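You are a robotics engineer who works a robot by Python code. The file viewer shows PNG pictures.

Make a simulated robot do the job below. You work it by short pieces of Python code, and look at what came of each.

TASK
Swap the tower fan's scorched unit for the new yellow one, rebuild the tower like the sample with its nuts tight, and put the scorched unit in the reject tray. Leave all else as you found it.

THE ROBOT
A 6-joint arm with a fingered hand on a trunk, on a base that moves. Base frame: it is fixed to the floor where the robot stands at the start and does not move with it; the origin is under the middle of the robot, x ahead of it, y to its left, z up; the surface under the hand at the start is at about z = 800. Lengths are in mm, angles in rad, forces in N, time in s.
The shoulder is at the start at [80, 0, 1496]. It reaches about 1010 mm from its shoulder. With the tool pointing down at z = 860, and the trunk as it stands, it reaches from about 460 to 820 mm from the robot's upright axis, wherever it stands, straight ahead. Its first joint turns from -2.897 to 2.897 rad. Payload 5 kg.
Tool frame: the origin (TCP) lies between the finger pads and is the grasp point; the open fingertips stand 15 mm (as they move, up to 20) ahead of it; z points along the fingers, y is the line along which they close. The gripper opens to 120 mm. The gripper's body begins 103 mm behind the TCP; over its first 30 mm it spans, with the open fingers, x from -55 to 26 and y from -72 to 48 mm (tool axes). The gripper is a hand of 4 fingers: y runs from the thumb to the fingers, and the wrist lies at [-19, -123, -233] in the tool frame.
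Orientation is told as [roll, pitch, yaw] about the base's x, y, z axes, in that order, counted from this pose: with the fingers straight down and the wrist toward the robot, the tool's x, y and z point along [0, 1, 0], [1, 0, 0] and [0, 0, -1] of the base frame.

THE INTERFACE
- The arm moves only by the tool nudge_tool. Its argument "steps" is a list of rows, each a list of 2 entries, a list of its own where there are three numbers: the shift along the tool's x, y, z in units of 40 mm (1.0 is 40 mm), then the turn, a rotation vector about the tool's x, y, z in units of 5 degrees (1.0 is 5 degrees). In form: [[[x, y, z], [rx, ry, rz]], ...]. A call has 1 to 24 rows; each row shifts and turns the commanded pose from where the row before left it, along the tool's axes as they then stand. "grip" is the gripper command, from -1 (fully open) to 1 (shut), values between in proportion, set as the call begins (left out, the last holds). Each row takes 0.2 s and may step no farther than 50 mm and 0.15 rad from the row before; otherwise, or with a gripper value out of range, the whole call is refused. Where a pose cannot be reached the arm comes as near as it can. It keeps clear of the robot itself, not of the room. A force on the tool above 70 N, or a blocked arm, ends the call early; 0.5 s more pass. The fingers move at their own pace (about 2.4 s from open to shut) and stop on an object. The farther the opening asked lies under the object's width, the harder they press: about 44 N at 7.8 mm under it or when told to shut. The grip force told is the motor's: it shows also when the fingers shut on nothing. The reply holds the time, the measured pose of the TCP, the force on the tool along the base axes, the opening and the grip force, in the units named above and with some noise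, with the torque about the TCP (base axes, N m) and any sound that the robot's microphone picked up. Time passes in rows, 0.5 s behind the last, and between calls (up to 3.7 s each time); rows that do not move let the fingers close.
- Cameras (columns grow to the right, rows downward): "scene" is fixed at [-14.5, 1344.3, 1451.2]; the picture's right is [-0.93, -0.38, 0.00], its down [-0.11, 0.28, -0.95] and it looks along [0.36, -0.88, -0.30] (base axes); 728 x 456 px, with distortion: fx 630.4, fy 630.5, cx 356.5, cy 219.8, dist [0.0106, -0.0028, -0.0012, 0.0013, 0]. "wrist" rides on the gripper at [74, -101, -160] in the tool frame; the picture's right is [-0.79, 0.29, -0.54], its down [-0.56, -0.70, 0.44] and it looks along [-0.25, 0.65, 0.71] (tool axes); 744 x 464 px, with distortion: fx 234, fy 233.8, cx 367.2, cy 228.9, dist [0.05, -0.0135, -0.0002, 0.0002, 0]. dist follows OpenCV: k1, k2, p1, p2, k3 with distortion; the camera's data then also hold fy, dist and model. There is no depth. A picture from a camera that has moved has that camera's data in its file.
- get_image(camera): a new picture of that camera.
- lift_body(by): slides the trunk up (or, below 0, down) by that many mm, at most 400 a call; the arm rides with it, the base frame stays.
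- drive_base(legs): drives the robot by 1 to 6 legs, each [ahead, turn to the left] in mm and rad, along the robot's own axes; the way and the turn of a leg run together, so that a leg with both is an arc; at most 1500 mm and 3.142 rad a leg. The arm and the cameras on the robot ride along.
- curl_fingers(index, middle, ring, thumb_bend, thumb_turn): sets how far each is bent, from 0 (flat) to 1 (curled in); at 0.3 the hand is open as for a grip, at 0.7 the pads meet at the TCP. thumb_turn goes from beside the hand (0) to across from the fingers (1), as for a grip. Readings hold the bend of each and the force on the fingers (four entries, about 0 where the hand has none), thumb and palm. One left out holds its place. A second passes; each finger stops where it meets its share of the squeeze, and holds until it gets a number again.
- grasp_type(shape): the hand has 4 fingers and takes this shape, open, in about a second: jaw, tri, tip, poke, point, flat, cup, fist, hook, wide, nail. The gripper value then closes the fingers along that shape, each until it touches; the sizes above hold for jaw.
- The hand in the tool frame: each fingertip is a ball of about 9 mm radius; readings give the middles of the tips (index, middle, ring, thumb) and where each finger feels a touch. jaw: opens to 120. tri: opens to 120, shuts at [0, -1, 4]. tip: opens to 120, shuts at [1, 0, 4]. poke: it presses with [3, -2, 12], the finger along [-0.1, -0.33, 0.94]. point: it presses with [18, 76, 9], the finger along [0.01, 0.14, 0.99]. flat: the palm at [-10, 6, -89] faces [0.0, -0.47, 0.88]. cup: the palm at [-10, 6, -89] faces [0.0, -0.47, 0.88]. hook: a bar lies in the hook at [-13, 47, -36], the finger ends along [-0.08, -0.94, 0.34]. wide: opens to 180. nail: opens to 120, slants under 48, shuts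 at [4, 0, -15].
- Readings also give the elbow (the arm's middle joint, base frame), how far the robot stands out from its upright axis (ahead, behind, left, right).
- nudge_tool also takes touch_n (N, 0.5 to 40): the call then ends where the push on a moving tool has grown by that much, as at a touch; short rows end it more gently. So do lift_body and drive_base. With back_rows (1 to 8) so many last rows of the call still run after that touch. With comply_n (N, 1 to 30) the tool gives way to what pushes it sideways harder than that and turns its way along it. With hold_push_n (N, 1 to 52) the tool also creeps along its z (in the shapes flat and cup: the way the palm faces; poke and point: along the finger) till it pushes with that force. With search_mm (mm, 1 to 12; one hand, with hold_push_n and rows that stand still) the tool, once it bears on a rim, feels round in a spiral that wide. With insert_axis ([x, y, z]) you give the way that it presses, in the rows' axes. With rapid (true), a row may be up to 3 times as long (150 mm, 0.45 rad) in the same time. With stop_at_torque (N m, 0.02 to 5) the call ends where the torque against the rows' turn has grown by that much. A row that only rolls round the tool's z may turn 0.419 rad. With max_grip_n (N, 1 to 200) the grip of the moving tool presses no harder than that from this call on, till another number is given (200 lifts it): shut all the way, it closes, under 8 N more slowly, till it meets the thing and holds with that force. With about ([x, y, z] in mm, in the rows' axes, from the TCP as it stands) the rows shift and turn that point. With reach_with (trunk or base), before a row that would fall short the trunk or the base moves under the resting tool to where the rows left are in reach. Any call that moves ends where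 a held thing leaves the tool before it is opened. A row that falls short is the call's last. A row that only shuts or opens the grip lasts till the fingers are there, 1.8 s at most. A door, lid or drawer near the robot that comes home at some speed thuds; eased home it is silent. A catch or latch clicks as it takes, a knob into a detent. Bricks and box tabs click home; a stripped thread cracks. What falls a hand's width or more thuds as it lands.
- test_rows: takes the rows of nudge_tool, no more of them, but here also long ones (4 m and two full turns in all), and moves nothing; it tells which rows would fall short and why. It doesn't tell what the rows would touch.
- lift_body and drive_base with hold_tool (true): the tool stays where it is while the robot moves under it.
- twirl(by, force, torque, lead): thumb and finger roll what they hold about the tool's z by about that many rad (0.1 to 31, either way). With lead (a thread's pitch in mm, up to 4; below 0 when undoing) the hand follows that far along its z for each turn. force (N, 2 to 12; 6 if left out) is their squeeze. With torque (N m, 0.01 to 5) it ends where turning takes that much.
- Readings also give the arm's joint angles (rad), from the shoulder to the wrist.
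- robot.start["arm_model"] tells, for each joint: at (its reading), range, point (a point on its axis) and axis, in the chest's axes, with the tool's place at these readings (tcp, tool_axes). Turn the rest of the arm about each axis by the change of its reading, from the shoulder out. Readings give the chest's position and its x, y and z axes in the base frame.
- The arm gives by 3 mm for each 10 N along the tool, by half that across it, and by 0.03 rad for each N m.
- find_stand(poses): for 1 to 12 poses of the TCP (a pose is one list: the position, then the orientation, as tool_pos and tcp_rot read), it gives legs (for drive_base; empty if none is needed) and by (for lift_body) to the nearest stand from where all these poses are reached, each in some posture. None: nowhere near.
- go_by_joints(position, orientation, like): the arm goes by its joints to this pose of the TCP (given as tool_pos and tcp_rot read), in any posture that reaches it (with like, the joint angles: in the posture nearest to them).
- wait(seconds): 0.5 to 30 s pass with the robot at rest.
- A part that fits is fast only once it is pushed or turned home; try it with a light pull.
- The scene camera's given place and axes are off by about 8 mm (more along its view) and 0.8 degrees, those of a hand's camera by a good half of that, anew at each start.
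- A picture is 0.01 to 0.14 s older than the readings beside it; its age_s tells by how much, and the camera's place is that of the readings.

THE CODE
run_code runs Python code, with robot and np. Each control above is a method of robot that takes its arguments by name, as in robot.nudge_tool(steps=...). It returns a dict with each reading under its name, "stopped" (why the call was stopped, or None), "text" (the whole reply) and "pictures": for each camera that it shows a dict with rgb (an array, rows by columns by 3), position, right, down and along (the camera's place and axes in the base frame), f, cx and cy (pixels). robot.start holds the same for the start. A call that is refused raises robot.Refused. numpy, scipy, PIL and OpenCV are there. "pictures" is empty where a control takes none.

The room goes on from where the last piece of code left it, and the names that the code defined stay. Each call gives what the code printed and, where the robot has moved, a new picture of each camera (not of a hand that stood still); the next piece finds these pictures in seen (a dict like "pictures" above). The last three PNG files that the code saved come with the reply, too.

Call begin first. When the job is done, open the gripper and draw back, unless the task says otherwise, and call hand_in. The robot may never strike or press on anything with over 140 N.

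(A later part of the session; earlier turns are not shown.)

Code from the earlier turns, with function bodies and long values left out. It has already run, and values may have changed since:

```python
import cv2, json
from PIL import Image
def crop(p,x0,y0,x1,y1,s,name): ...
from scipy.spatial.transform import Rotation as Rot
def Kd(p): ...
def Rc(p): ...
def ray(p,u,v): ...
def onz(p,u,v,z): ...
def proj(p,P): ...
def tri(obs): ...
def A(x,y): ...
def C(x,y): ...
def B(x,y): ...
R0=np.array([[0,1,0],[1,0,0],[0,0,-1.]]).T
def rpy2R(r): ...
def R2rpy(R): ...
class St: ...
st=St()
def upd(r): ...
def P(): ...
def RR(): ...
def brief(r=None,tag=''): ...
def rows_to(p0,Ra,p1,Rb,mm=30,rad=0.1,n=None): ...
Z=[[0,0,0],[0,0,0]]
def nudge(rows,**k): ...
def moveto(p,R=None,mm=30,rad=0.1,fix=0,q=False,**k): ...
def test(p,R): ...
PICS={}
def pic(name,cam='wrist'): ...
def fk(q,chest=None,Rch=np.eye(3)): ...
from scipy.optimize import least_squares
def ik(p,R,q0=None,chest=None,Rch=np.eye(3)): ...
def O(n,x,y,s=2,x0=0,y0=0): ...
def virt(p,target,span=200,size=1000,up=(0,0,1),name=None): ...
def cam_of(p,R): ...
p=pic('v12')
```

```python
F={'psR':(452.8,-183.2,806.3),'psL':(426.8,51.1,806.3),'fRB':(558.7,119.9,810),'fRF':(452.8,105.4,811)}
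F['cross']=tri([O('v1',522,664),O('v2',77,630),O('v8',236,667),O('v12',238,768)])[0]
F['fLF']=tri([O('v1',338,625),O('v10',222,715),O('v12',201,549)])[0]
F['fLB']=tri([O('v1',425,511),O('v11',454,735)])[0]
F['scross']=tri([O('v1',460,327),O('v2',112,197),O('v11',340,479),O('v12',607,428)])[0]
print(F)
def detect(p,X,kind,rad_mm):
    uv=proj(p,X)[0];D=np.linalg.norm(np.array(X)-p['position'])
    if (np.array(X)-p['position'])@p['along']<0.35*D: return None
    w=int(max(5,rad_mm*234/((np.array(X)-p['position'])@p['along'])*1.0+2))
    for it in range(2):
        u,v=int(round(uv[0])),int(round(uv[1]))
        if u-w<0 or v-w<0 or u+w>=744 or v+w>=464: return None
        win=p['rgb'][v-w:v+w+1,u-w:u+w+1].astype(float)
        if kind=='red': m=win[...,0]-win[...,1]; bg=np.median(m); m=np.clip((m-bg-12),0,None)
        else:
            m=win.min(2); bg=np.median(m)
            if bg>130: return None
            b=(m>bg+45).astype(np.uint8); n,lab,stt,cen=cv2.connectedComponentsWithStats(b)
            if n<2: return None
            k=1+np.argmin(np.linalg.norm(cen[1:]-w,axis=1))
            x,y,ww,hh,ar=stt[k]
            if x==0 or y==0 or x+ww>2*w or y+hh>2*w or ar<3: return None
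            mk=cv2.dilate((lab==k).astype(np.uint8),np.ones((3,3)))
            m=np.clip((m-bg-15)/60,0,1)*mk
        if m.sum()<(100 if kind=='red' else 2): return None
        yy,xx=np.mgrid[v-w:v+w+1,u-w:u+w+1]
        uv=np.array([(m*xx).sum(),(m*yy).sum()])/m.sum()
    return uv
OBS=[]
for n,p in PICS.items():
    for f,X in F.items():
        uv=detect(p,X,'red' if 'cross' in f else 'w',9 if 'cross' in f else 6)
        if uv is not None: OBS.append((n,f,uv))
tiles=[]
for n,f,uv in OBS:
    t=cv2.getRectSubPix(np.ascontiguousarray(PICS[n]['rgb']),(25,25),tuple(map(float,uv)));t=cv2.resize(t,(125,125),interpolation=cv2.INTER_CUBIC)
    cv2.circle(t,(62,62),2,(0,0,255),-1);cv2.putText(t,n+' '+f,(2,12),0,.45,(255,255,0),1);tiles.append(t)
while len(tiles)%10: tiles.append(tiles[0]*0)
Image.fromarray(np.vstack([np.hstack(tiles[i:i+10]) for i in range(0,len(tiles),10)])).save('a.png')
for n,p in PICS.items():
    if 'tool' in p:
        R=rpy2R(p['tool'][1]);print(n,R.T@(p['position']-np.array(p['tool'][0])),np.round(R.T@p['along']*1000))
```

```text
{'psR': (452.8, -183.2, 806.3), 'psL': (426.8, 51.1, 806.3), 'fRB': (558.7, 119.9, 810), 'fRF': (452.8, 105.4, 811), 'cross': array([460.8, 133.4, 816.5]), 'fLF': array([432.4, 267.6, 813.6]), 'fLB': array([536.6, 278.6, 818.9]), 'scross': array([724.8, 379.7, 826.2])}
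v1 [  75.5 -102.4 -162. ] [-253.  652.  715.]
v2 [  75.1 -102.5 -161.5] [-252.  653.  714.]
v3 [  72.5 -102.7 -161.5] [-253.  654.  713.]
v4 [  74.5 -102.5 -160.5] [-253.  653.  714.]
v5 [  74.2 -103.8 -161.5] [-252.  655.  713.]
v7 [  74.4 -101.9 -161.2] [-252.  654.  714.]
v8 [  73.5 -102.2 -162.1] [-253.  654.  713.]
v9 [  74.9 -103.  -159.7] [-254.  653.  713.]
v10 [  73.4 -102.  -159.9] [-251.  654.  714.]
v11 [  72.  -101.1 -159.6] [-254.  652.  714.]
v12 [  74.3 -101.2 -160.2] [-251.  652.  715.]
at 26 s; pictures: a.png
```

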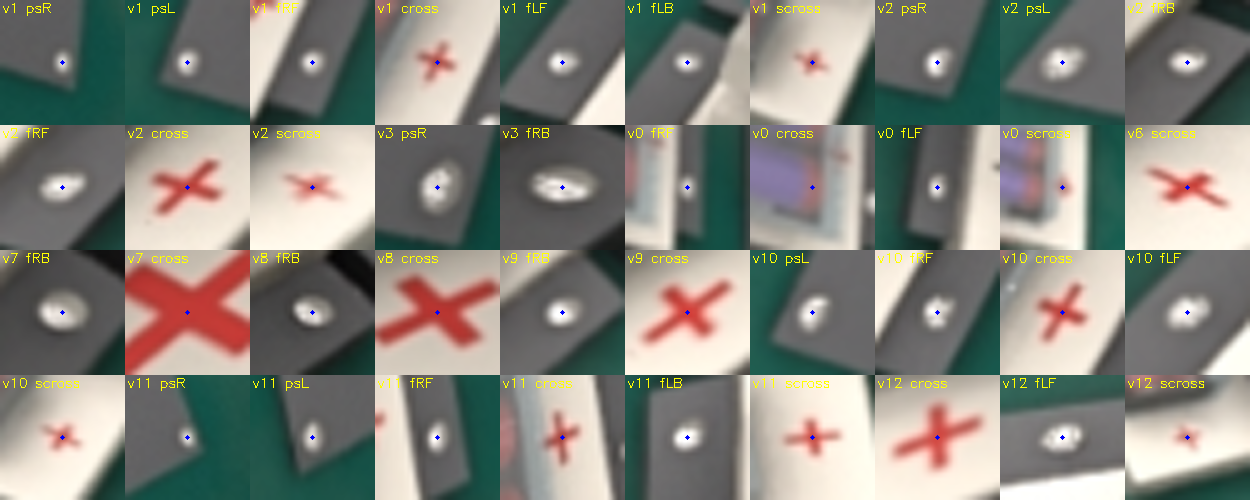

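```python
r=robot.get_image(camera='wrist');print(r.keys(),r['text'])
OBS=[o for o in OBS if not(o[0]=='v0' and 'cross' in o[1])]
def man(n,f,x,y,s=2): OBS.append((n,f,np.array(O(n,x,y,s)[1:])))
man('v8','fRF',241,761);man('v12','fRF',208,836);man('v12','fRB',441,740)
for n,x,y in [('v1',496,437),('v10',408,510),('v11',639,691),('v12',421,402)]: man(n,'stL',x,y)
for n,x,y in [('v1',634,505),('v2',18,349),('v10',596,611),('v12',462,595)]: man(n,'stR',x,y)
F['stL']=(522,241,1027);F['stR']=(532,150,1027)
def corr(p,c):
    Rcam=Rc(p).T
    U,_,Vt=np.linalg.svd(Rcam);Rcam=U@Vt
    R2=Rcam@Rot.from_rotvec(c[3:6]).as_matrix()
    q=dict(p);q['position']=np.array(p['position'])+Rcam@c[:3];q['right'],q['down'],q['along']=R2.T
    return q
def BA(OBS,F,RAW,sp=0.6,sr=0.0015):
    fn=sorted({o[1] for o in OBS});vn=sorted({o[0] for o in OBS})
    x0=np.r_[np.zeros(6),np.concatenate([F[f] for f in fn]),np.zeros(6*len(vn))]
    def res(x):
        c=x[:6]*[1,1,1,1e-3,1e-3,1e-3];X=x[6:6+3*len(fn)].reshape(-1,3);V=x[6+3*len(fn):].reshape(-1,6)*[1,1,1,1e-3,1e-3,1e-3]
        cams={n:corr(RAW[n],c+V[i]) for i,n in enumerate(vn)}
        e=[(proj(cams[n],X[fn.index(f)])[0]-uv)/0.3 for n,f,uv in OBS]
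        return np.r_[np.concatenate(e),c[:3]/4,c[3:]/0.008,(V/[sp,sp,sp,sr,sr,sr]).ravel()]
    s=least_squares(res,x0,loss='soft_l1')
    cov=np.linalg.inv(s.jac.T@s.jac);sd=np.sqrt(np.diag(cov))
    print('mount',s.x[:6],'sd',sd[:6],'rms px',np.sqrt(np.mean(s.fun[:2*len(OBS)]**2))*.3)
    X=s.x[6:6+3*len(fn)].reshape(-1,3)
    for i,f in enumerate(fn): print(f,X[i],sd[6+3*i:9+3*i])
    V=s.x[6+3*len(fn):].reshape(-1,6)
    for i,n in enumerate(vn): print(n,V[i])
    return s.x[:6]*[1,1,1,1e-3,1e-3,1e-3],dict(zip(fn,X)),dict(zip(vn,V*[1,1,1,1e-3,1e-3,1e-3]))
RAW=dict(PICS)
CM,FX,VX=BA(OBS,F,RAW)
```

```text
dict_keys(['stopped', 'text', 'taken', 'pictures']) taken
mount [-1.3 -1.3  3.  -9.4  0.4 -5.8] sd [1.4 1.2 1.1 1.9 2.  1.8] rms px 0.12328353575982899
cross [459.8 130.7 817.7] [0.9 1.  1.4]
fLB [536.1 277.1 810.5] [1.1 1.  2.5]
fLF [432.1 265.1 810.6] [1.  1.1 1.6]
fRB [554.9 113.6 811.2] [0.9 0.9 1.5]
fRF [450.9 102.  810.8] [0.9 1.  1.4]
psL [424.8  47.9 806. ] [1.  1.  1.6]
psR [ 451.2 -184.5  806.1] [1.1 1.4 2.2]
scross [726.2 378.6 817. ] [1.2 1.2 1.6]
stL [ 521.3  238.6 1026.2] [0.8 0.9 1.6]
stR [ 531.7  147.6 1025.7] [0.9 0.9 1.4]
v0 [-0.1  0.1 -0.1 -0.5 -0.2  0.4]
v1 [ 0.7 -0.1  0.7  0.1  0.   0.3]
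v10 [ 0.2 -0.   0.3 -0.3  0.5 -0.2]
v11 [-0.8  0.  -0.4  0.7 -0.3  0.7]
v12 [-0.3 -0.2 -0.3 -0.6  0.1  0. ]
v2 [ 0.3  0.2  0.3  0.5  0.1 -2. ]
v3 [-0.4  0.2 -0.4 -0.3 -1.6 -0.4]
v6 [ 0.1 -0.2 -0.1  0.4 -0.   0.6]
v7 [ 0.4  0.4 -0.  -0.4  0.4 -0.5]
v8 [-0.4 -0.6  0.1  0.2 -0.1  0.9]
v9 [ 0.3  0.1  0.1 -0.1  0.8 -0.5]
at 26 s; pictures: none, as the robot has not moved
```

```python
for n in RAW: PICS[n]=corr(RAW[n],CM+VX.get(n,0))
def pic(name,cam='wrist',settle=True):
    if settle: upd(robot.wait(seconds=0.5))
    p=robot.get_image(camera=cam)['pictures'][cam]; p['tool']=(st.r['tool_pos'],st.r['tcp_rot'])
    RAW[name]=p; PICS[name]=corr(p,CM) if cam=='wrist' else p
    return PICS[name]
YAW=0.113;T0=np.array([526.5,193.1,0]);RT=Rot.from_euler('z',YAW).as_matrix()
def W(u,v,z): return T0+RT@np.array([u,v,z],float)
def Tf(X): return RT.T@(np.array(X)-T0)
VV={'v7':virt(RAW['v7'],(527,196,920),300),'v8':virt(RAW['v8'],(527,196,920),330),'v9':virt(RAW['v9'],(527,196,950),300)}
def OV(n,x,y):
    o,r=ray(VV[n],x,y);uv=proj(RAW[n],o+100*r)[0];return (PICS[n],uv[0],uv[1])
D={'capTFR':[(714,131),(646,203),(633,497)],'capBFR':[(701,302),(640,335),(624,577)],'capTBR':[(768,151),(727,200),(737,399)],'capTFL':[None,(311,200),(285,295)],'capBFL':[None,(318,298),(297,383)],
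's2TFR':[(682,428),(633,437),(617,635)],'s2BFR':[(667,571),(627,564),(608,706)],'s2TBR':[(737,393),(709,407),(706,541)],'s2TFL':[(294,369),(326,379),(308,440)],'s2BFL':[(304,477),(331,474),(318,500)],
's1TFR':[(657,666),(621,645),None],'s1BFR':[(647,775),(615,750),(594,807)],'s1TBR':[(711,591),(691,590),(680,662)],'s1TFL':[(314,553),(336,541),(329,562)],'s1BFL':[(323,642),(342,628),(337,615)],
'green':[(427,352),(429,369),(415,521)],'yel':[(434,580),(433,567),(424,655)],'blue':[(441,756),(436,729),(436,750)],'footBFR':[(634,896),(608,870),(585,864)]}
for k,v in D.items():
    X,e=tri([OV(n,*xy) for n,xy in zip(['v7','v8','v9'],v) if xy]);print(k,Tf(X),e)
print('newface',Tf(tri([O('v2',418,497),O('v3',403,352),O('v1',684,553),O('v8',657,634),O('v7',334,315,1),O('v6',268,250,1)])[0]))
for a,b,c in [((296,643),(190,550),(595,782)),((371,664),(322,595),(648,806)),((437,685),(433,632),(697,828)),((238,718),(67,672),(561,864)),((321,739),(226,713),(621,887)),((396,757),(362,747),(675,909))]:
    X,e=tri([O('v2',*a),O('v3',*b),O('v10',*c)]);print('peg',Tf(X),e)
for a in [(371,413),(346,439),(318,468),(286,500),(458,454),(437,481),(416,510),(392,540)]: print('blk',Tf(onz(*O('v3',*a),806)))
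for a in [(689,815),(603,1007),(836,870),(777,1058),(1097,1158)]: print('rib',Tf(onz(*O('v5',*a,4,100,100),806)))
for a in [(1033,875),(1005,992),(1120,922),(797,760),(743,873),(905,811),(866,928)]: print('rib4',Tf(onz(*O('v4',*a,4,100,50),806)))
print('plate corners',[Tf(onz(*O('v2',*a),803)) for a in [(146,757),(531,841),(645,531),(428,428)]])
```

```text
capTFR [ -21.6  -57.7 1010.4] [0.5 0.3 0.2]
capBFR [-21.2 -58.2 981.1] [0.8 0.4 0.4]
capTBR [  21.2  -58.  1010.3] [0.4 0.5 0.2]
capTFL [ -21.7   56.7 1010.1] [0.2 0.2]
capBFL [-24.   54.6 981.4] [0.1 0.1]
s2TFR [-20.4 -57.4 955.5] [0.5 0.5 0.1]
s2BFR [-20.5 -57.7 921.3] [0.1 0.  0.1]
s2TBR [ 22.6 -57.7 954.5] [0.7 0.5 0.3]
s2TFL [-21.6  56.9 955.2] [0.2 0.2 0.3]
s2BFL [-16.9  63.3 919.4] [0.3 0.1 0.3]
s1TFR [-23.  -58.5 897.9] [0.5 0.5]
s1BFR [-21.8 -58.4 863.1] [0.1 0.2 0.2]
s1TBR [ 20.6 -58.4 897. ] [0.5 0.3 0.1]
s1TFL [-22.2  56.6 896.9] [0.6 0.5 0.1]
s1BFL [-19.1  60.9 859.5] [0.5 0.2 0.3]
green [-31.5   1.5 967.1] [0.9 0.3 1.2]
yel [-34.8  -0.8 909.1] [0.6 0.4 1. ]
blue [-34.5  -1.  851.4] [0.4 0.6 0.2]
footBFR [-20.7 -57.7 817.5] [0.2 0.1 0.3]
newface [  81.9 -163.8  831.2]
peg [ -44.8 -154.1  810.7] [0.5 0.5 0.1]
peg [ -44.7 -204.7  810.6] [0.3 0.1 0.3]
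peg [ -45.  -254.7  810.4] [0.5 0.4 0.1]
peg [ -94.9 -154.5  810.3] [0.4 0.4 0.1]
peg [ -94.9 -204.9  811.7] [0.2 0.1 0.3]
peg [ -95.  -254.9  810.9] [0.3 0.3 0.1]
blk [  51.6 -164.9  806. ]
blk [  31.3 -165.1  806. ]
blk [  10.9 -165.3  806. ]
blk [  -9.6 -165.2  806. ]
blk [  51.4 -213.6  806. ]
blk [  30.3 -213.4  806. ]
blk [  10.1 -213.9  806. ]
blk [  -9.3 -213.5  806. ]
rib [ 136.3 -231.4  806. ]
rib [  96.9 -232.3  806. ]
rib [ 136.6 -268.7  806. ]
rib [  97.  -270.2  806. ]
rib [  97.1 -355.8  806. ]
rib4 [ 136.4 -316.2  806. ]
rib4 [  96.1 -317.   806. ]
rib4 [ 135.6 -352.3  806. ]
rib4 [ 134.7 -231.6  806. ]
rib4 [  96.  -231.9  806. ]
rib4 [ 135.9 -268.   806. ]
rib4 [  96.2 -269.5  806. ]
plate corners [array([-124.2, -125.9,  803. ]), array([-124.8, -376.1,  803. ]), array([ 161.4, -373.4,  803. ]), array([ 160.1, -126.5,  803. ])]
at 26 s; pictures: none, as the robot has not moved
```

```python
def onplane_u(n,x,y,u):
    o,r=ray(*OV(n,x,y));o=Tf(o);r=RT.T@r;return o+r*(u-o[0])/r[0]
def near_axis(n,x,y,uv):
    o,r=ray(*OV(n,x,y));o=Tf(o);r=RT.T@r
    t=((np.array(uv)-o[:2])@r[:2])/(r[:2]@r[:2]);X=o+t*r
    return round(np.linalg.norm(X[:2]-uv),1),round(X[2],1)
for nm,n,x,y in [('nut top L edge','v8',596,135),('nut top R edge','v8',708,135),('nut bot L','v8',596,176),('nut bot R','v8',705,176),('neck L','v8',622,190),('neck R','v8',676,190),('stud L','v8',643,126),('stud R','v8',662,126),('stud top','v8',652,122),('rod L','v8',612,380),('rod R','v8',663,380),('rod L','v7',637,350),('rod R','v7',699,350),('nut','v7',628,60),('nut','v7',764,55),('nut','v7',627,117),('nut','v7',758,120)]:
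    print(nm,near_axis(n,x,y,(0,-45.8)))
print('knob',near_axis('v8',462,130,(0,0)),near_axis('v8',546,130,(0,0)))
for x,y in [(432,267),(440,461),(364,365),(497,365)]: print('green rim',onplane_u('v8',x,y,-33))
moveto([560,30,1100],[0,0,YAW])
for sh in ['tri','nail','tip']:
    r=upd(robot.grasp_type(shape=sh));print(sh,r['width'],r['fingertips'],r['bend'])
    for g in ([-0.3,0.1,0.3,0.55] if sh!='nail' else [0.3,0.55]):
        r=nudge([Z]*5,grip=g);print(g,r['width'],r['fingertips'],r['bend'])
```

```text
nut top L edge (np.float64(13.3), np.float64(1025.8))
nut top R edge (np.float64(13.6), np.float64(1025.6))
nut bot L (np.float64(12.9), np.float64(1016.4))
nut bot R (np.float64(13.7), np.float64(1016.4))
neck L (np.float64(6.3), np.float64(1013.2))
neck R (np.float64(7.0), np.float64(1013.2))
stud L (np.float64(2.0), np.float64(1027.8))
stud R (np.float64(2.5), np.float64(1027.7))
stud top (np.float64(0.1), np.float64(1028.6))
rod L (np.float64(6.4), np.float64(964.9))
rod R (np.float64(7.2), np.float64(965.5))
rod L (np.float64(6.7), np.float64(966.9))
rod R (np.float64(7.4), np.float64(967.5))
nut (np.float64(12.9), np.float64(1025.8))
nut (np.float64(13.6), np.float64(1025.5))
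nut (np.float64(12.4), np.float64(1015.5))
nut (np.float64(14.0), np.float64(1014.2))
knob (np.float64(11.3), np.float64(1028.5)) (np.float64(11.8), np.float64(1028.5))
green rim [-33.   -2.6 994.5]
green rim [-33.   -3.6 942. ]
green rim [-33.   25.3 965.5]
green rim [-33.  -24.  971.7]
 t 28.2 pos [558.4, 30.9, 1098.9] rot [-0.001, 0.001, 0.105] F [0.6, -0.2, -0.4] T [-0.01, 0.0, -0.03] w 120.0 gf 0.0 
tri 118.5 [[11.2, 68.0, 3.6], [-11.0, 69.0, 4.4], [-33.0, -9.6, -60.3], [-0.5, -70.2, 1.9]] [0.31, 0.3, 0.92, 0.3, 0.97]
-0.3 78.7 [[10.9, 47.8, 3.7], [-10.6, 47.8, 4.9], [-32.7, -8.2, -65.2], [0.3, -49.7, 3.9]] [0.44, 0.44, 0.95, 0.44, 0.99]
0.1 51.9 [[11.5, 35.7, 4.8], [-10.8, 36.1, 5.0], [-32.7, -8.2, -65.2], [-0.6, -37.1, 4.0]] [0.52, 0.52, 0.95, 0.53, 1.0]
0.3 41.2 [[10.2, 29.2, 4.3], [-10.7, 29.6, 3.9], [-32.7, -8.2, -65.2], [-0.1, -31.9, 3.4]] [0.56, 0.56, 0.95, 0.56, 1.0]
0.55 25.2 [[10.6, 21.9, 4.9], [-10.5, 22.8, 4.3], [-32.7, -8.2, -65.2], [-0.3, -24.5, 4.8]] [0.61, 0.61, 0.95, 0.62, 1.0]
nail 113.0 [[-0.5, 66.7, 4.5], [-10.7, -3.9, -52.9], [-32.7, -8.2, -65.2], [-0.1, -69.2, 3.0]] [0.3, 0.92, 0.95, 0.34, 0.97]
0.3 42.3 [[3.4, 29.9, -15.1], [-11.0, -3.7, -55.1], [-32.7, -8.2, -65.2], [2.4, -30.9, -16.0]] [0.66, 0.93, 0.95, 0.47, 1.0]
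0.55 26.9 [[3.9, 21.6, -15.2], [-11.0, -3.7, -55.1], [-32.7, -8.2, -65.2], [2.4, -24.4, -16.3]] [0.72, 0.93, 0.95, 0.48, 1.0]
tip 108.6 [[-0.8, 67.0, 3.2], [-11.0, -3.7, -55.1], [-32.7, -8.2, -65.2], [1.7, -67.3, 2.5]] [0.32, 0.93, 0.95, 0.32, 0.98]
-0.3 77.3 [[0.0, 48.6, 5.0], [-10.3, -4.3, -56.5], [-32.7, -8.2, -65.2], [0.0, -48.5, 3.3]] [0.43, 0.93, 0.95, 0.44, 1.0]
0.1 53.7 [[-0.2, 36.4, 5.2], [-11.4, -3.3, -55.2], [-32.7, -8.2, -65.2], [0.3, -36.8, 2.5]] [0.52, 0.93, 0.95, 0.52, 1.0]
0.3 43.0 [[0.3, 29.3, 4.1], [-11.1, -3.8, -54.8], [-32.7, -8.2, -65.2], [0.0, -31.2, 2.4]] [0.56, 0.93, 0.95, 0.55, 1.0]
0.55 24.7 [[0.4, 22.5, 5.5], [-10.6, -4.0, -56.8], [-32.7, -8.2, -65.2], [-0.1, -24.0, 4.0]] [0.6, 0.93, 0.95, 0.62, 1.0]
at 52 s; pictures: scene, wrist
```

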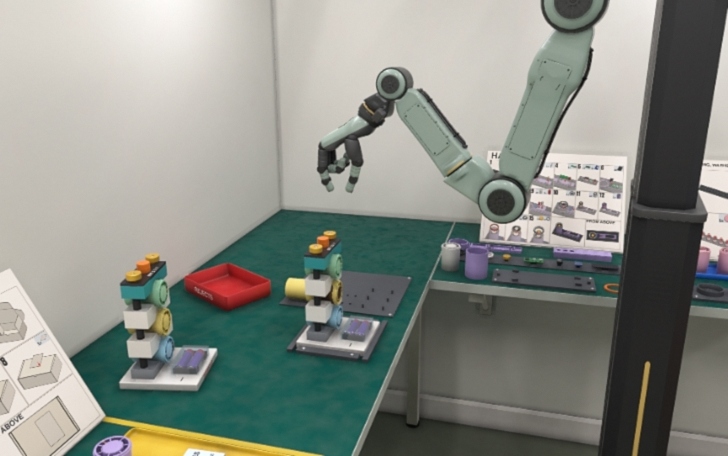

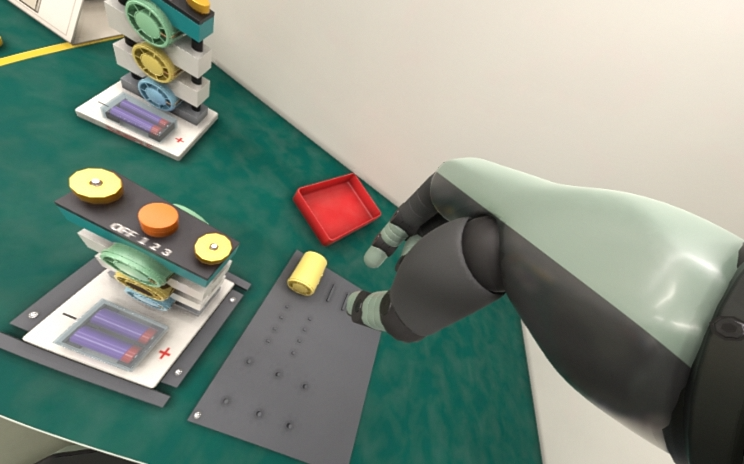

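```python
def circ(c,r,n,k=40):
    n=np.array(n,float);n/=np.linalg.norm(n);a=np.cross(n,[.3,.5,.81]);a/=np.linalg.norm(a);b=np.cross(n,a)
    t=np.linspace(0,2*np.pi,k);return np.array(c)+r*(np.outer(np.cos(t),a)+np.outer(np.sin(t),b))
def draw(v,lines,name=None,col=(255,0,255)):
    im=v['rgb'].copy()
    for L in lines:
        uv=proj(v,L);cv2.polylines(im,[np.round(uv*16).astype(np.int32)],False,col,1,cv2.LINE_AA,4)
    if name: Image.fromarray(im).save(name)
    return im
def tipsW(r=None):
    r=r or st.r; return np.array(r['tool_pos'])+np.array(r['fingertips'])@rpy2R(r['tcp_rot']).T
def tipcirc(p): return [circ(c,9,c-p['position']) for c in tipsW()[[0,3]]]
p=pic('t1');v=virt(p,P(),110,800);draw(v,tipcirc(p),'a.png')
def Wt(u,v,z,yaw=0,**k): return moveto(W(u,v,z),[0,0,YAW+yaw],**k)
Wt(0,-310,900,grip=1.0)
r=Wt(0,-310,830,fix=1)
print(st.r['fingertips'])
r=Wt(0,-310,808,mm=2,touch_n=2)
print(tipsW()[:,2]-9, r['text'])
Wt(0,-310,850)
```

```text
t 55.2 pos [563.9, -114.3, 899.2] rot [-0.003, 0.002, 0.108] F [-0.3, -0.1, 0.5] T [0.01, -0.01, 0.02] w 0.0 gf 43.7 
 t 57.0 pos [562.4, -115.6, 830.1] rot [0.001, 0.003, 0.117] F [-0.1, 0.1, -0.1] T [-0.02, 0.01, 0.0] w 0.0 gf 44.4 
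[[3.1, 4.4, 5.1], [-11.9, -2.9, -70.1], [-33.1, -5.0, -76.7], [-2.7, -4.3, 2.2]]
 t 59.1 pos [561.5, -115.9, 820.1] rot [-0.003, 0.002, 0.111] F [0.5, -0.2, 0.0] T [0.01, -0.02, 0.03] w 0.0 gf 43.8 STOP:stopped in row 8: the force on the tool changed by as much as was asked; the commanded pose now lies on the row's line, as far along as the tool got
[806.  881.2 887.9 808.9] time_s: 59.1
tool_pos: [561.5, -115.9, 820.1]
tcp_rot: [-0.003, 0.002, 0.111]
ft_force: [0.5, -0.2, 0.0]
wrist_torque: [0.01, -0.02, 0.03]
width: 0.0
finger_force: 43.8
shape: tip
bend: [0.7, 1.0, 1.0, 0.73, 1.0]
finger forces: [0.1, 0.0, 0.0, 0.1, 0.0, 0.0]
fingertips: [[3.1, 4.4, 5.1], [-11.9, -2.9, -70.1], [-33.1, -5.0, -76.7], [-2.7, -4.3, 2.2]]
joint angles: [0.386, 0.033, 0.0, 1.543, 0.34, -1.018, -0.595]
elbow: [128.0, -16.8, 1089.5]
joints allow a turn about the tool's z of: [2.967, -2.094]
trunk travel left (down, up): [-775.0, 65.0]
robot x, y, heading: [-1.6, -0.8, -0.001]
stands out: [616.0, 296.0, 338.0, 338.0]
chest position: [0.1, 0.3, 1496.1]
chest axes: [[1.0, 0.0, 0.0001], [0.0, 1.0, 0.0], [-0.0001, 0.0, 1.0]]
stopped in row 8: the force on the tool changed by as much as was asked; the commanded pose now lies on the row's line, as far along as the tool got
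 t 59.8 pos [561.4, -113.9, 850.6] rot [-0.003, 0.002, 0.111] F [-0.7, 0.3, 0.1] T [-0.01, -0.01, 0.01] w 0.0 gf 44.8
at 60 s; pictures: scene, wrist, a.png
```

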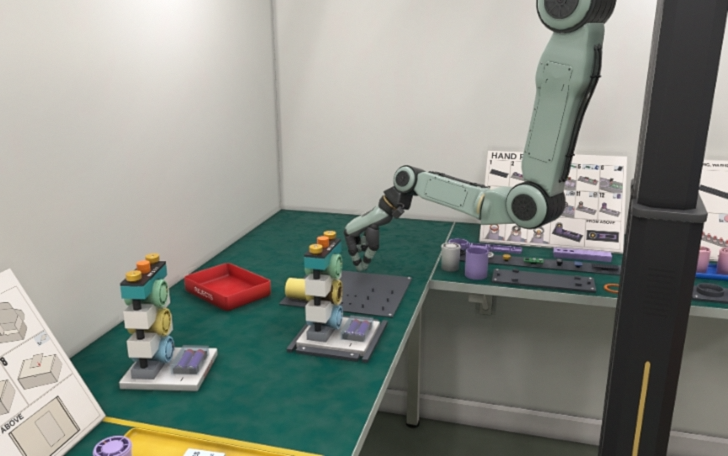

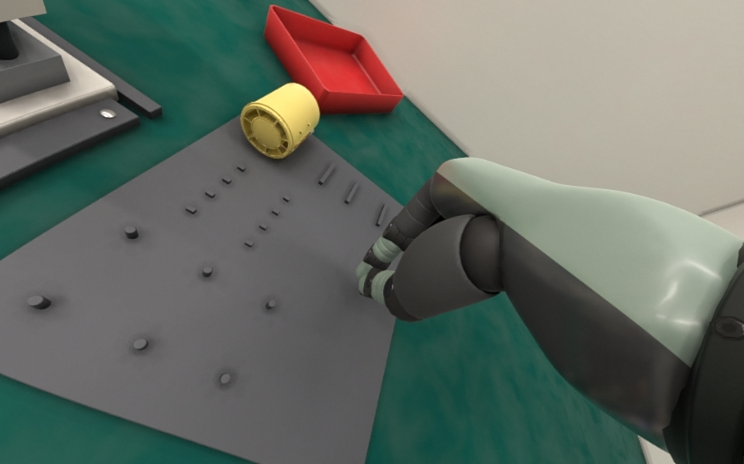

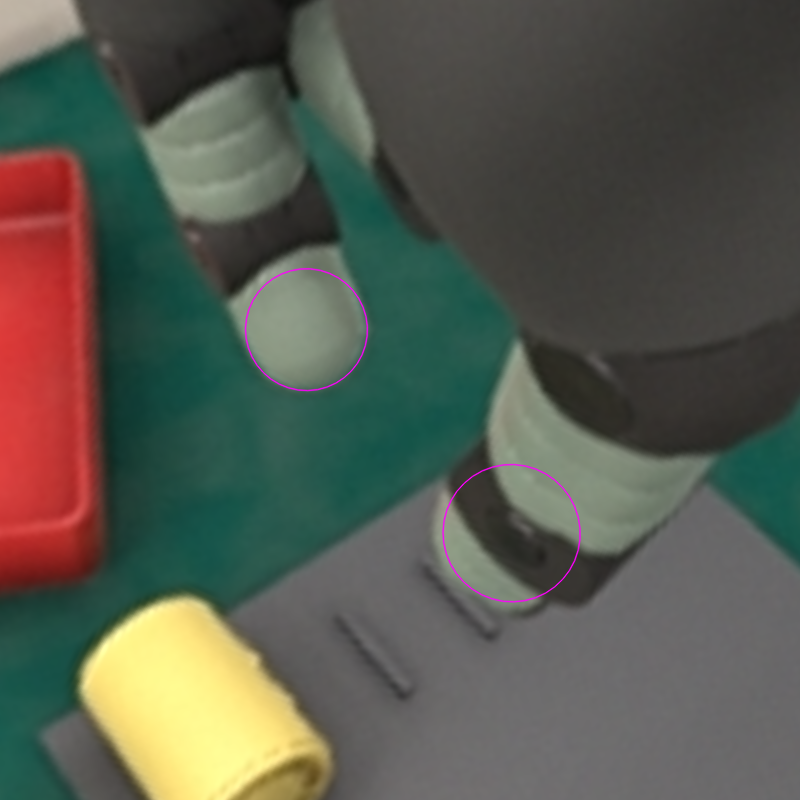

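```python
def rel(d,rot=None,n=None,still=0,mm=30,q=True,tf=True,**k):
    # shift d in tower-frame axes, rot = rotation vector in tower axes
    R=RR();d=np.array(d,float);d=RT@d if tf else d
    Rb=R if rot is None else Rot.from_rotvec(RT@np.array(rot,float)).as_matrix()@R
    r=nudge(rows_to(np.zeros(3),R,d,Rb,mm=mm,n=n)+[Z]*still,**k)
    if not q: bt(r)
    return r
def bt(r=None,tag=''):
    r=r or st.r
    X=Tf(r['tool_pos']);rr=Rot.from_matrix(RT.T@rpy2R(r['tcp_rot'])@R0.T).as_euler('xyz')
    print(tag,'uvz %.1f %.1f %.1f'%tuple(X),'rot %.3f %.3f %.3f'%tuple(rr),'F %.1f %.1f %.1f'%tuple(RT.T@np.array(r['ft_force'])),'T %.2f %.2f %.2f'%tuple(RT.T@np.array(r['wrist_torque'])),'w',r['width'],'gf',r['finger_force'],('STOP:'+str(r['stopped'])) if r['stopped'] else '')
    for l in r['text'].split('\n'):
        if any(s in l.lower() for s in ('sound','heard','thud','click','crack','microph')): print('   !!',l)
Wt(0,-310,824,q=True);bt()
for i in range(12):
    r=rel([0,0,-1],still=3);bt()
    if r['ft_force'][2]>3: break
print(r['fingertips'],r['text'])
rel([0,0,20],still=3);bt()
for d in [(0.5,0,0)]*3+[(-0.5,0,0)]*3+[(0,0.5,0)]*3+[(0,-0.5,0)]*3:
    rel(d,still=2);bt(tag=str(d))
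```

```text
uvz 1.3 -311.1 822.6 rot -0.002 -0.004 -0.002 F -0.1 -0.3 0.3 T 0.03 0.03 0.02 w 0.0 gf 44.0 
 uvz 0.3 -311.8 822.6 rot -0.002 -0.004 -0.002 F -0.2 0.6 0.1 T -0.01 0.03 -0.03 w 0.0 gf 43.5 
 uvz 0.3 -311.7 822.6 rot -0.002 -0.004 -0.002 F 0.2 -0.0 1.0 T 0.00 0.01 -0.01 w 0.0 gf 43.8 
 uvz 1.1 -310.4 819.7 rot -0.002 -0.004 -0.002 F 0.2 -0.0 0.3 T 0.02 -0.00 -0.01 w 0.0 gf 43.7 
 uvz -1.4 -311.6 820.3 rot 0.000 -0.008 -0.001 F 0.2 -0.3 2.2 T 0.04 -0.04 -0.02 w 0.0 gf 44.6 
 uvz 0.2 -310.0 819.9 rot 0.000 -0.008 -0.001 F -0.1 1.4 2.6 T 0.04 -0.00 0.02 w 0.0 gf 44.2 
 uvz 0.4 -310.0 819.8 rot -0.000 -0.009 -0.001 F -0.9 0.6 3.9 T 0.07 -0.07 -0.03 w 0.0 gf 44.2 
[[3.2, 4.7, 4.9], [-11.9, -2.9, -70.1], [-33.1, -5.0, -76.7], [-2.4, -3.9, 0.5]] time_s: 65.9
tool_pos: [561.9, -114.9, 819.8]
tcp_rot: [0.0, -0.009, 0.112]
ft_force: [-1.0, 0.5, 3.9]
mean force: [-0.96, 0.38, 4.61]
wrist_torque: [0.08, -0.06, -0.03]
width: 0.0
finger_force: 44.2
shape: tip
bend: [0.69, 1.0, 1.0, 0.73, 1.0]
finger forces: [0.0, 0.0, 0.0, 0.0, 0.0, 0.1]
fingertips: [[3.2, 4.7, 4.9], [-11.9, -2.9, -70.1], [-33.1, -5.0, -76.7], [-2.4, -3.9, 0.5]]
joint angles: [0.391, 0.028, 0.0, 1.541, 0.354, -1.009, -0.607]
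elbow: [127.2, -20.1, 1087.8]
joints allow a turn about the tool's z of: [3.142, -2.094]
trunk travel left (down, up): [-775.0, 65.0]
robot x, y, heading: [-1.6, -0.8, -0.001]
stands out: [615.0, 296.0, 338.0, 338.0]
chest position: [-1.5, -0.8, 1495.5]
chest axes: [[1.0, 0.0, 0.0004], [0.0, 1.0, -0.0001], [-0.0004, 0.0001, 1.0]]
 uvz 0.3 -311.7 836.9 rot -0.001 -0.005 -0.002 F 0.4 -0.0 0.3 T -0.02 0.04 0.02 w 0.0 gf 44.3 
(0.5, 0, 0) uvz 0.1 -311.6 837.1 rot -0.001 -0.005 -0.002 F -0.7 -0.0 -0.8 T 0.01 -0.00 -0.01 w 0.0 gf 44.4 
(0.5, 0, 0) uvz 0.1 -310.9 837.8 rot -0.001 -0.005 -0.002 F -0.4 0.3 0.6 T 0.00 0.02 0.01 w 0.0 gf 44.1 
(0.5, 0, 0) uvz 0.2 -309.8 839.0 rot -0.001 -0.005 -0.002 F -0.3 0.3 -1.1 T 0.00 0.02 -0.01 w 0.0 gf 44.2 
(-0.5, 0, 0) uvz 0.2 -309.9 839.0 rot -0.001 -0.005 -0.002 F -0.2 1.1 -0.6 T 0.00 0.01 0.03 w 0.0 gf 43.8 
(-0.5, 0, 0) uvz 1.0 -311.1 838.3 rot -0.001 -0.005 -0.002 F 0.1 0.1 -0.8 T 0.01 0.02 0.00 w 0.0 gf 43.8 
(-0.5, 0, 0) uvz 1.1 -311.2 838.3 rot -0.001 -0.005 -0.002 F 0.7 -0.2 0.9 T -0.04 0.00 0.00 w 0.0 gf 43.8 
(0, 0.5, 0) uvz 0.4 -309.9 840.0 rot -0.001 -0.005 -0.002 F -0.4 -0.3 -0.2 T -0.01 -0.02 0.00 w 0.0 gf 44.5 
(0, 0.5, 0) uvz 0.1 -308.9 838.9 rot -0.001 -0.005 -0.002 F 0.2 -0.3 0.9 T 0.00 0.02 -0.02 w 0.0 gf 44.3 
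(0, 0.5, 0) uvz 1.4 -309.1 837.6 rot -0.001 -0.005 -0.002 F -0.2 -0.7 -0.3 T 0.01 0.02 0.01 w 0.0 gf 43.5 
(0, -0.5, 0) uvz 0.3 -308.4 837.8 rot -0.001 -0.005 -0.002 F 0.5 1.2 -0.3 T -0.02 0.02 0.00 w 0.0 gf 43.9 
(0, -0.5, 0) uvz 0.7 -310.1 837.5 rot -0.001 -0.005 -0.002 F 0.4 0.1 -0.6 T -0.03 0.01 -0.04 w 0.0 gf 43.9 
(0, -0.5, 0) uvz 0.6 -310.0 837.5 rot -0.001 -0.005 -0.002 F 0.1 1.0 0.4 T -0.02 -0.01 0.05 w 0.0 gf 44.5
at 75 s; pictures: scene, wrist
```

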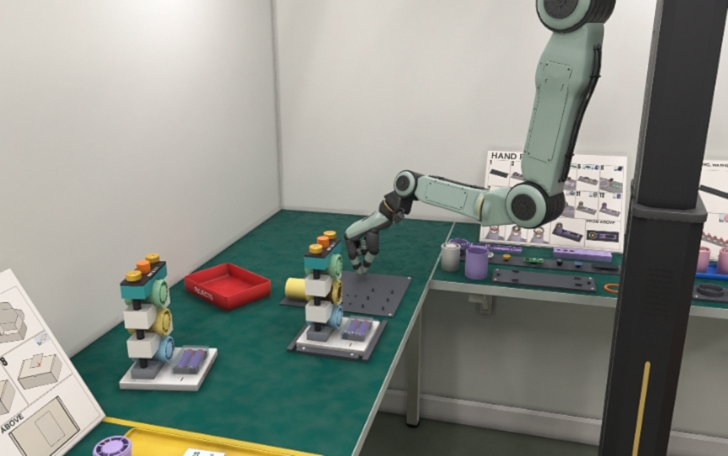

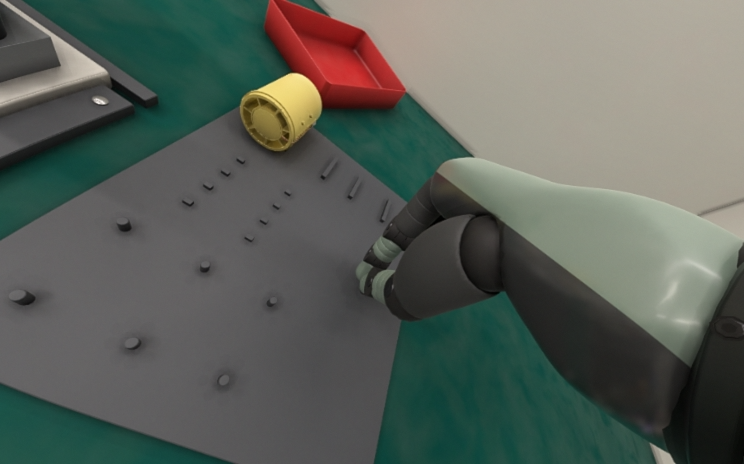

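```python
class Cm: pass
cm=Cm()
def sync(): cm.p=P();cm.R=RR()
sync();cm.p=W(0.5,-310,838)
def run(rows,learn=0.25,**k):
    r=None
    for i in range(0,len(rows),24):
        ch=rows[i:i+24]
        r=upd(robot.nudge_tool(steps=ch,**k))
        if r['stopped'] or any(x in k for x in('hold_push_n','comply_n')):
            sync()
            if r['stopped']: return r
        else:
            for s,t in ch:
                cm.p=cm.p+cm.R@np.array(s)*40;cm.R=cm.R@Rot.from_rotvec(np.array(t)*np.radians(5)).as_matrix()
    if learn and np.linalg.norm(r['ft_force'][:2])<2.2 and abs(r['ft_force'][2])<3:
        e=P()-cm.p
        if np.linalg.norm(e)>4: print('  cmd mismatch',RT.T@e)
        cm.p=cm.p+learn*e
        cm.R=Rot.from_rotvec(learn*Rot.from_matrix(RR()@cm.R.T).as_rotvec()).as_matrix()@cm.R
    return r
def TR(rot): return RT@Rot.from_euler('xyz',rot).as_matrix()@R0
def go(u,v,z,rot=None,mm=30,rad=0.1,still=1,q=False,learn=0.25,**k):
    R=cm.R if rot is None else TR(rot)
    r=run(rows_to(cm.p,cm.R,W(u,v,z),R,mm,rad)+[Z]*still,learn=learn,**k)
    if not q: bt(r)
    return r
def step(d,mm=30,still=1,q=False,learn=0.25,rot=None,**k):
    X=Tf(cm.p)+np.array(d,float)
    return go(*X,rot=rot,mm=mm,still=still,q=q,learn=learn,**k)
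def grip(g,n=6,**k):
    r=run([Z]*n,grip=g,learn=0,**k);bt(r,'grip');return r
def gw(w): return 1-w/60.
go(0,-310,1075,(0,0,0),grip=gw(42))
go(0,-45.8,1075,(0,0,0))
go(0,-45.8,1048,(0,0,0),mm=10,touch_n=4)
def nutlines(v,z=1026): return [circ(W(0,v,z),13.3,(0,0,1)),circ(W(0,v,z-10),13.3,(0,0,1)),circ(W(0,v,1028.3),2.3,(0,0,1))]
def box(u0,u1,v0,v1,z0,z1):
    L=[np.array([W(u0,v0,z),W(u1,v0,z),W(u1,v1,z),W(u0,v1,z),W(u0,v0,z)]) for z in(z0,z1)]
    return L+[np.array([W(u,v,z0),W(u,v,z1)]) for u in(u0,u1) for v in(v0,v1)]
p=pic('n1');v=virt(p,W(0,-20,1026),170,1000);draw(v,tipcirc(p)+nutlines(-45.8)+nutlines(45.8)+box(-21.3,21.3,-57.5,57.5,981,1010.3),'a.png')
print(st.r['fingertips'])
```

```text
 uvz 0.9 -310.3 1074.9 rot 0.001 -0.001 0.005 F -0.1 1.7 0.1 T -0.01 0.04 0.00 w 39.2 gf 0.0 
 uvz -0.1 -48.7 1074.4 rot 0.004 0.002 0.004 F 1.1 0.4 0.0 T 0.05 0.00 -0.01 w 39.2 gf 0.1 
 uvz -1.4 -45.0 1048.6 rot 0.004 0.004 0.004 F -0.4 -0.5 0.5 T 0.00 0.01 -0.01 w 39.2 gf 0.0 
[[-0.3, 29.8, 4.9], [-11.2, -4.2, -55.9], [-33.4, -8.0, -65.3], [-0.6, -31.4, 3.8]]
at 82 s; pictures: scene, wrist, a.png
```

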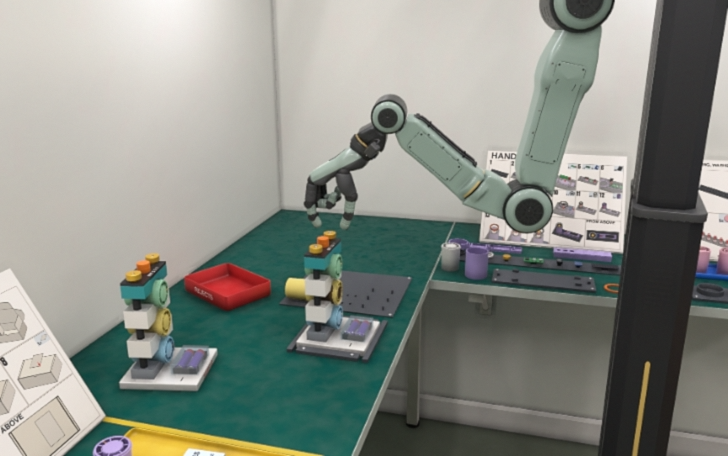

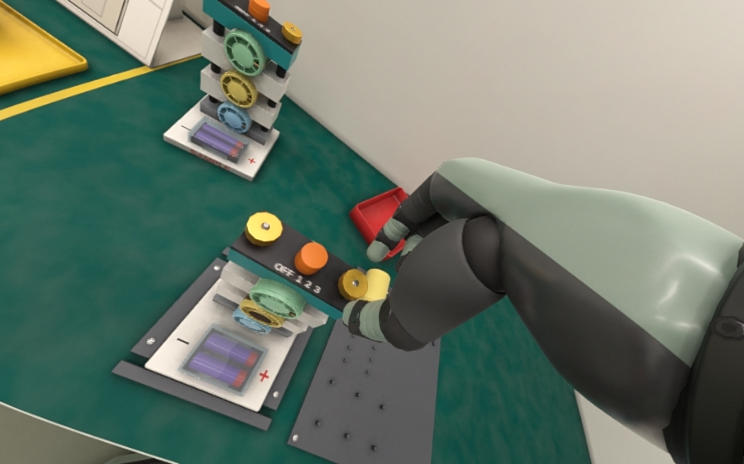

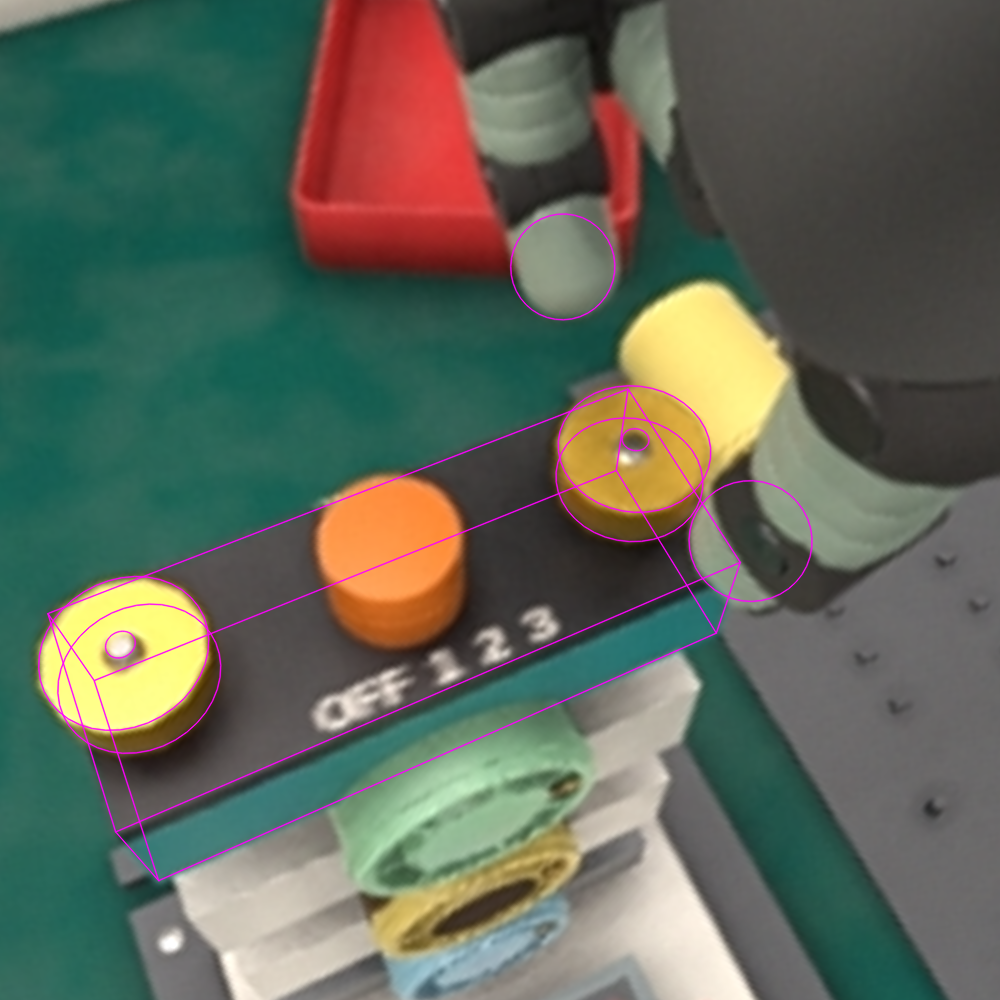

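```python
go(0,-45.8,1026.5,(0,0,0),mm=5,touch_n=4)
r=grip(gw(15),n=8,max_grip_n=6)
print(r['text'])
p=pic('n2');v=virt(p,W(0,-40,1026),110,900);draw(v,tipcirc(p)+nutlines(-45.8),'a.png')
```

```text
uvz 0.4 -47.0 1028.0 rot 0.004 0.004 0.004 F 0.2 0.5 -0.6 T -0.01 -0.01 -0.01 w 39.2 gf 0.1 
grip uvz 0.7 -47.0 1027.8 rot 0.004 0.002 0.004 F 2.6 -0.4 -0.1 T -0.01 -0.02 0.02 w 23.4 gf 6.1 
time_s: 85.7
tool_pos: [532.5, 146.5, 1027.8]
tcp_rot: [0.004, 0.002, 0.117]
ft_force: [2.6, -0.1, -0.1]
mean force: [1.83, -0.13, 0.0]
wrist_torque: [-0.01, -0.02, 0.02]
width: 23.4
finger_force: 6.1
shape: tip
bend: [0.61, 1.0, 1.0, 0.62, 1.0]
finger forces: [6.7, 0.0, 0.1, 0.1, 3.8, 0.1]
fingertips: [[0.5, 20.2, 5.5], [-10.9, -3.6, -68.4], [-33.0, -4.7, -78.4], [-0.5, -20.1, 2.2]]
touch: [[0.2, 15.2, 4.4], -, -, [1.3, -12.2, 3.7]]
joint angles: [-0.326, 0.038, 0.0, 2.169, -0.12, -1.573, 0.169]
elbow: [131.6, 17.2, 1092.1]
joints allow a turn about the tool's z of: [1.047, -1.571]
trunk travel left (down, up): [-775.0, 65.0]
robot x, y, heading: [-1.6, -0.8, -0.001]
stands out: [586.0, 296.0, 338.0, 338.0]
chest position: [0.9, 0.1, 1496.4]
chest axes: [[1.0, 0.0, -0.0004], [0.0, 1.0, 0.0], [0.0004, 0.0, 1.0]]
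at 86 s; pictures: scene, wrist, a.png
```

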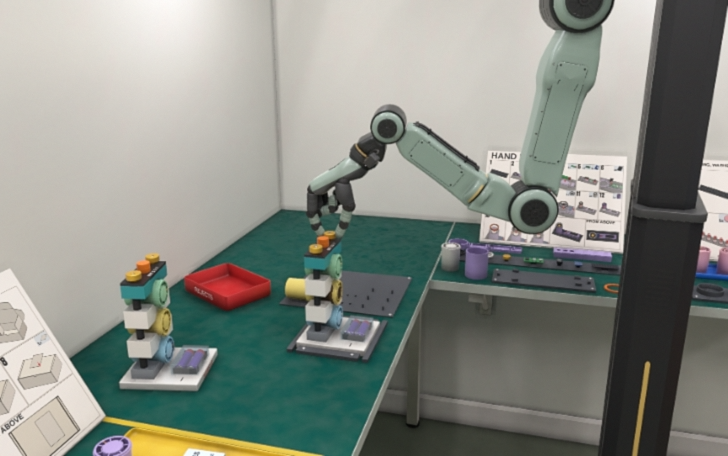

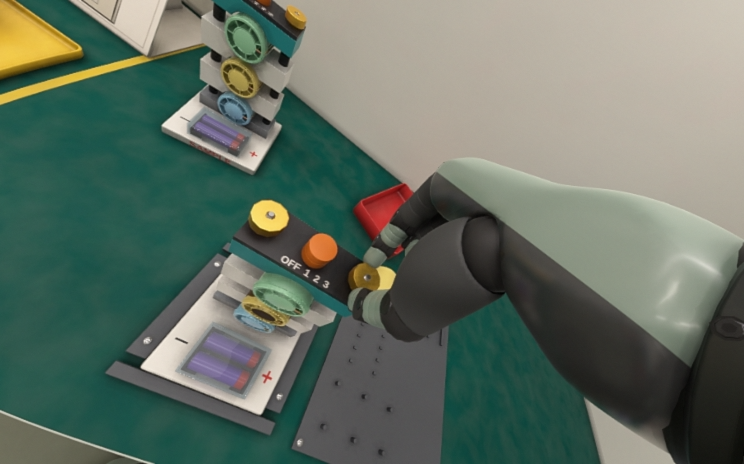

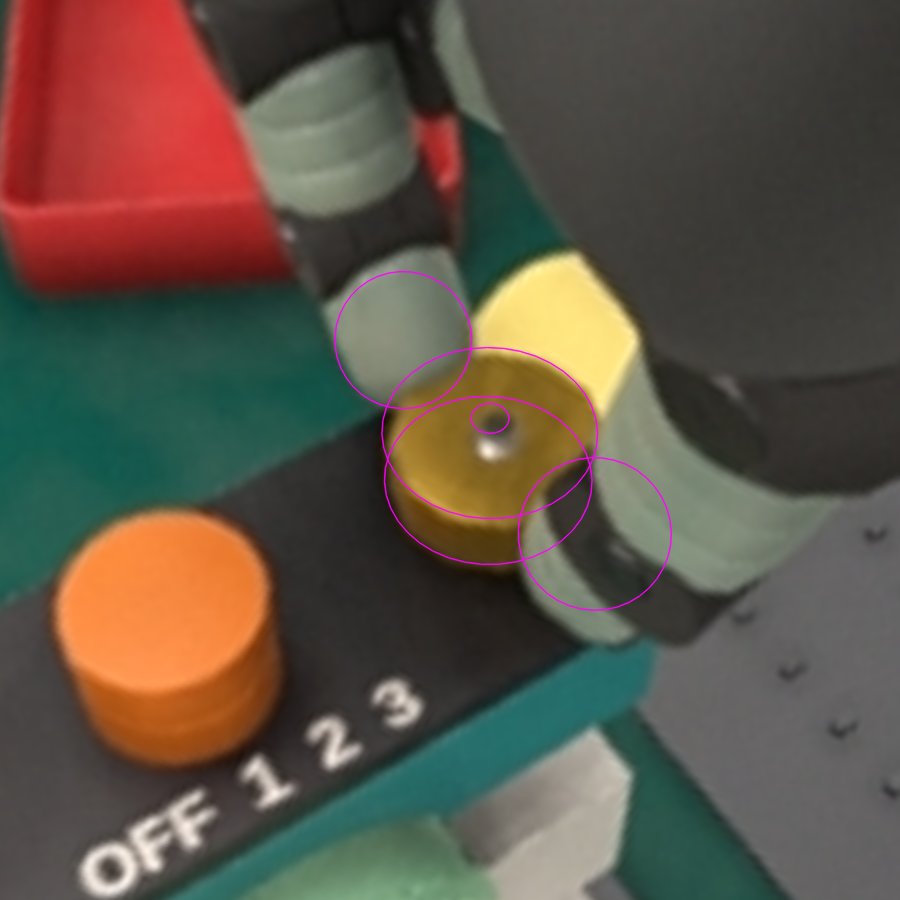

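```python
grip(gw(33),n=3)
go(1.0,-45.6,1026.3,(0,0,0),mm=5)
r=grip(gw(15),n=6,max_grip_n=6);print(r['finger forces'],r.get('touch'),r['fingertips'],r['mean force'])
def twirl(**k):
    r=upd(robot.twirl(**k));sync();bt(r,'twirl')
    print([l for l in r['text'].split('\n') if ':' not in l[:45] or 'roll' in l or 'stroke' in l]);return r
r=twirl(by=-2.0,force=8,lead=-1.0);print(r['text'])
p=pic('n3');v=virt(p,W(0,-40,1026),110,900);draw(v,tipcirc(p)+nutlines(-45.8),'a.png')
```

```text
grip uvz 0.0 -46.1 1027.5 rot 0.004 0.002 0.004 F -0.6 -0.3 0.3 T -0.01 -0.02 -0.03 w 34.7 gf 0.0 
 uvz 0.6 -44.9 1027.3 rot 0.004 0.002 0.004 F -0.2 -0.6 0.0 T 0.00 0.00 -0.02 w 34.7 gf 0.1 
grip uvz 1.2 -44.5 1027.3 rot 0.004 0.002 0.004 F 1.2 -0.4 -0.3 T 0.02 -0.03 -0.01 w 23.8 gf 3.0 
[3.0, 0.0, 0.0, 0.1, 2.2, 0.0] [[-0.4, 15.0, 5.8], None, None, [-0.3, -12.6, 2.0]] [[0.7, 20.8, 4.7], [-10.4, -4.3, -65.2], [-32.9, -7.0, -74.1], [-0.3, -22.8, 3.3]] [0.93, -0.29, 0.14]
twirl uvz 2.4 -44.7 1028.0 rot -0.006 -0.010 0.951 F 0.3 -0.5 -0.1 T -0.00 -0.01 -0.01 w 33.1 gf 0.0 
['fingers rolled: -2.007', 'strokes: 2']
time_s: 108.4
tool_pos: [533.9, 149.0, 1028.0]
tcp_rot: [-0.006, -0.01, 1.064]
ft_force: [0.4, -0.5, -0.1]
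mean force: [0.14, -0.12, -0.12]
wrist_torque: [0.0, -0.01, -0.01]
width: 33.1
finger_force: 0.0
shape: tip
bend: [0.57, 0.93, 0.95, 0.59, 1.0]
finger forces: [0.0, 0.1, 0.1, 0.0, 0.0, 0.0]
fingertips: [[1.3, 26.1, 4.9], [-12.2, -4.3, -56.5], [-33.3, -8.9, -66.2], [-0.4, -26.9, 4.3]]
joint angles: [-0.075, 0.171, 0.0, 1.998, 0.539, -1.738, -0.78]
elbow: [188.0, 8.8, 1096.2]
trunk travel left (down, up): [-775.0, 65.0]
robot x, y, heading: [-1.6, -0.8, -0.001]
stands out: [601.0, 296.0, 338.0, 338.0]
chest position: [0.4, 0.0, 1496.4]
chest axes: [[1.0, 0.0, 0.0], [0.0, 1.0, 0.0], [0.0, 0.0, 1.0]]
fingers rolled: -2.007
strokes: 2
at 109 s; pictures: scene, wrist, a.png
```

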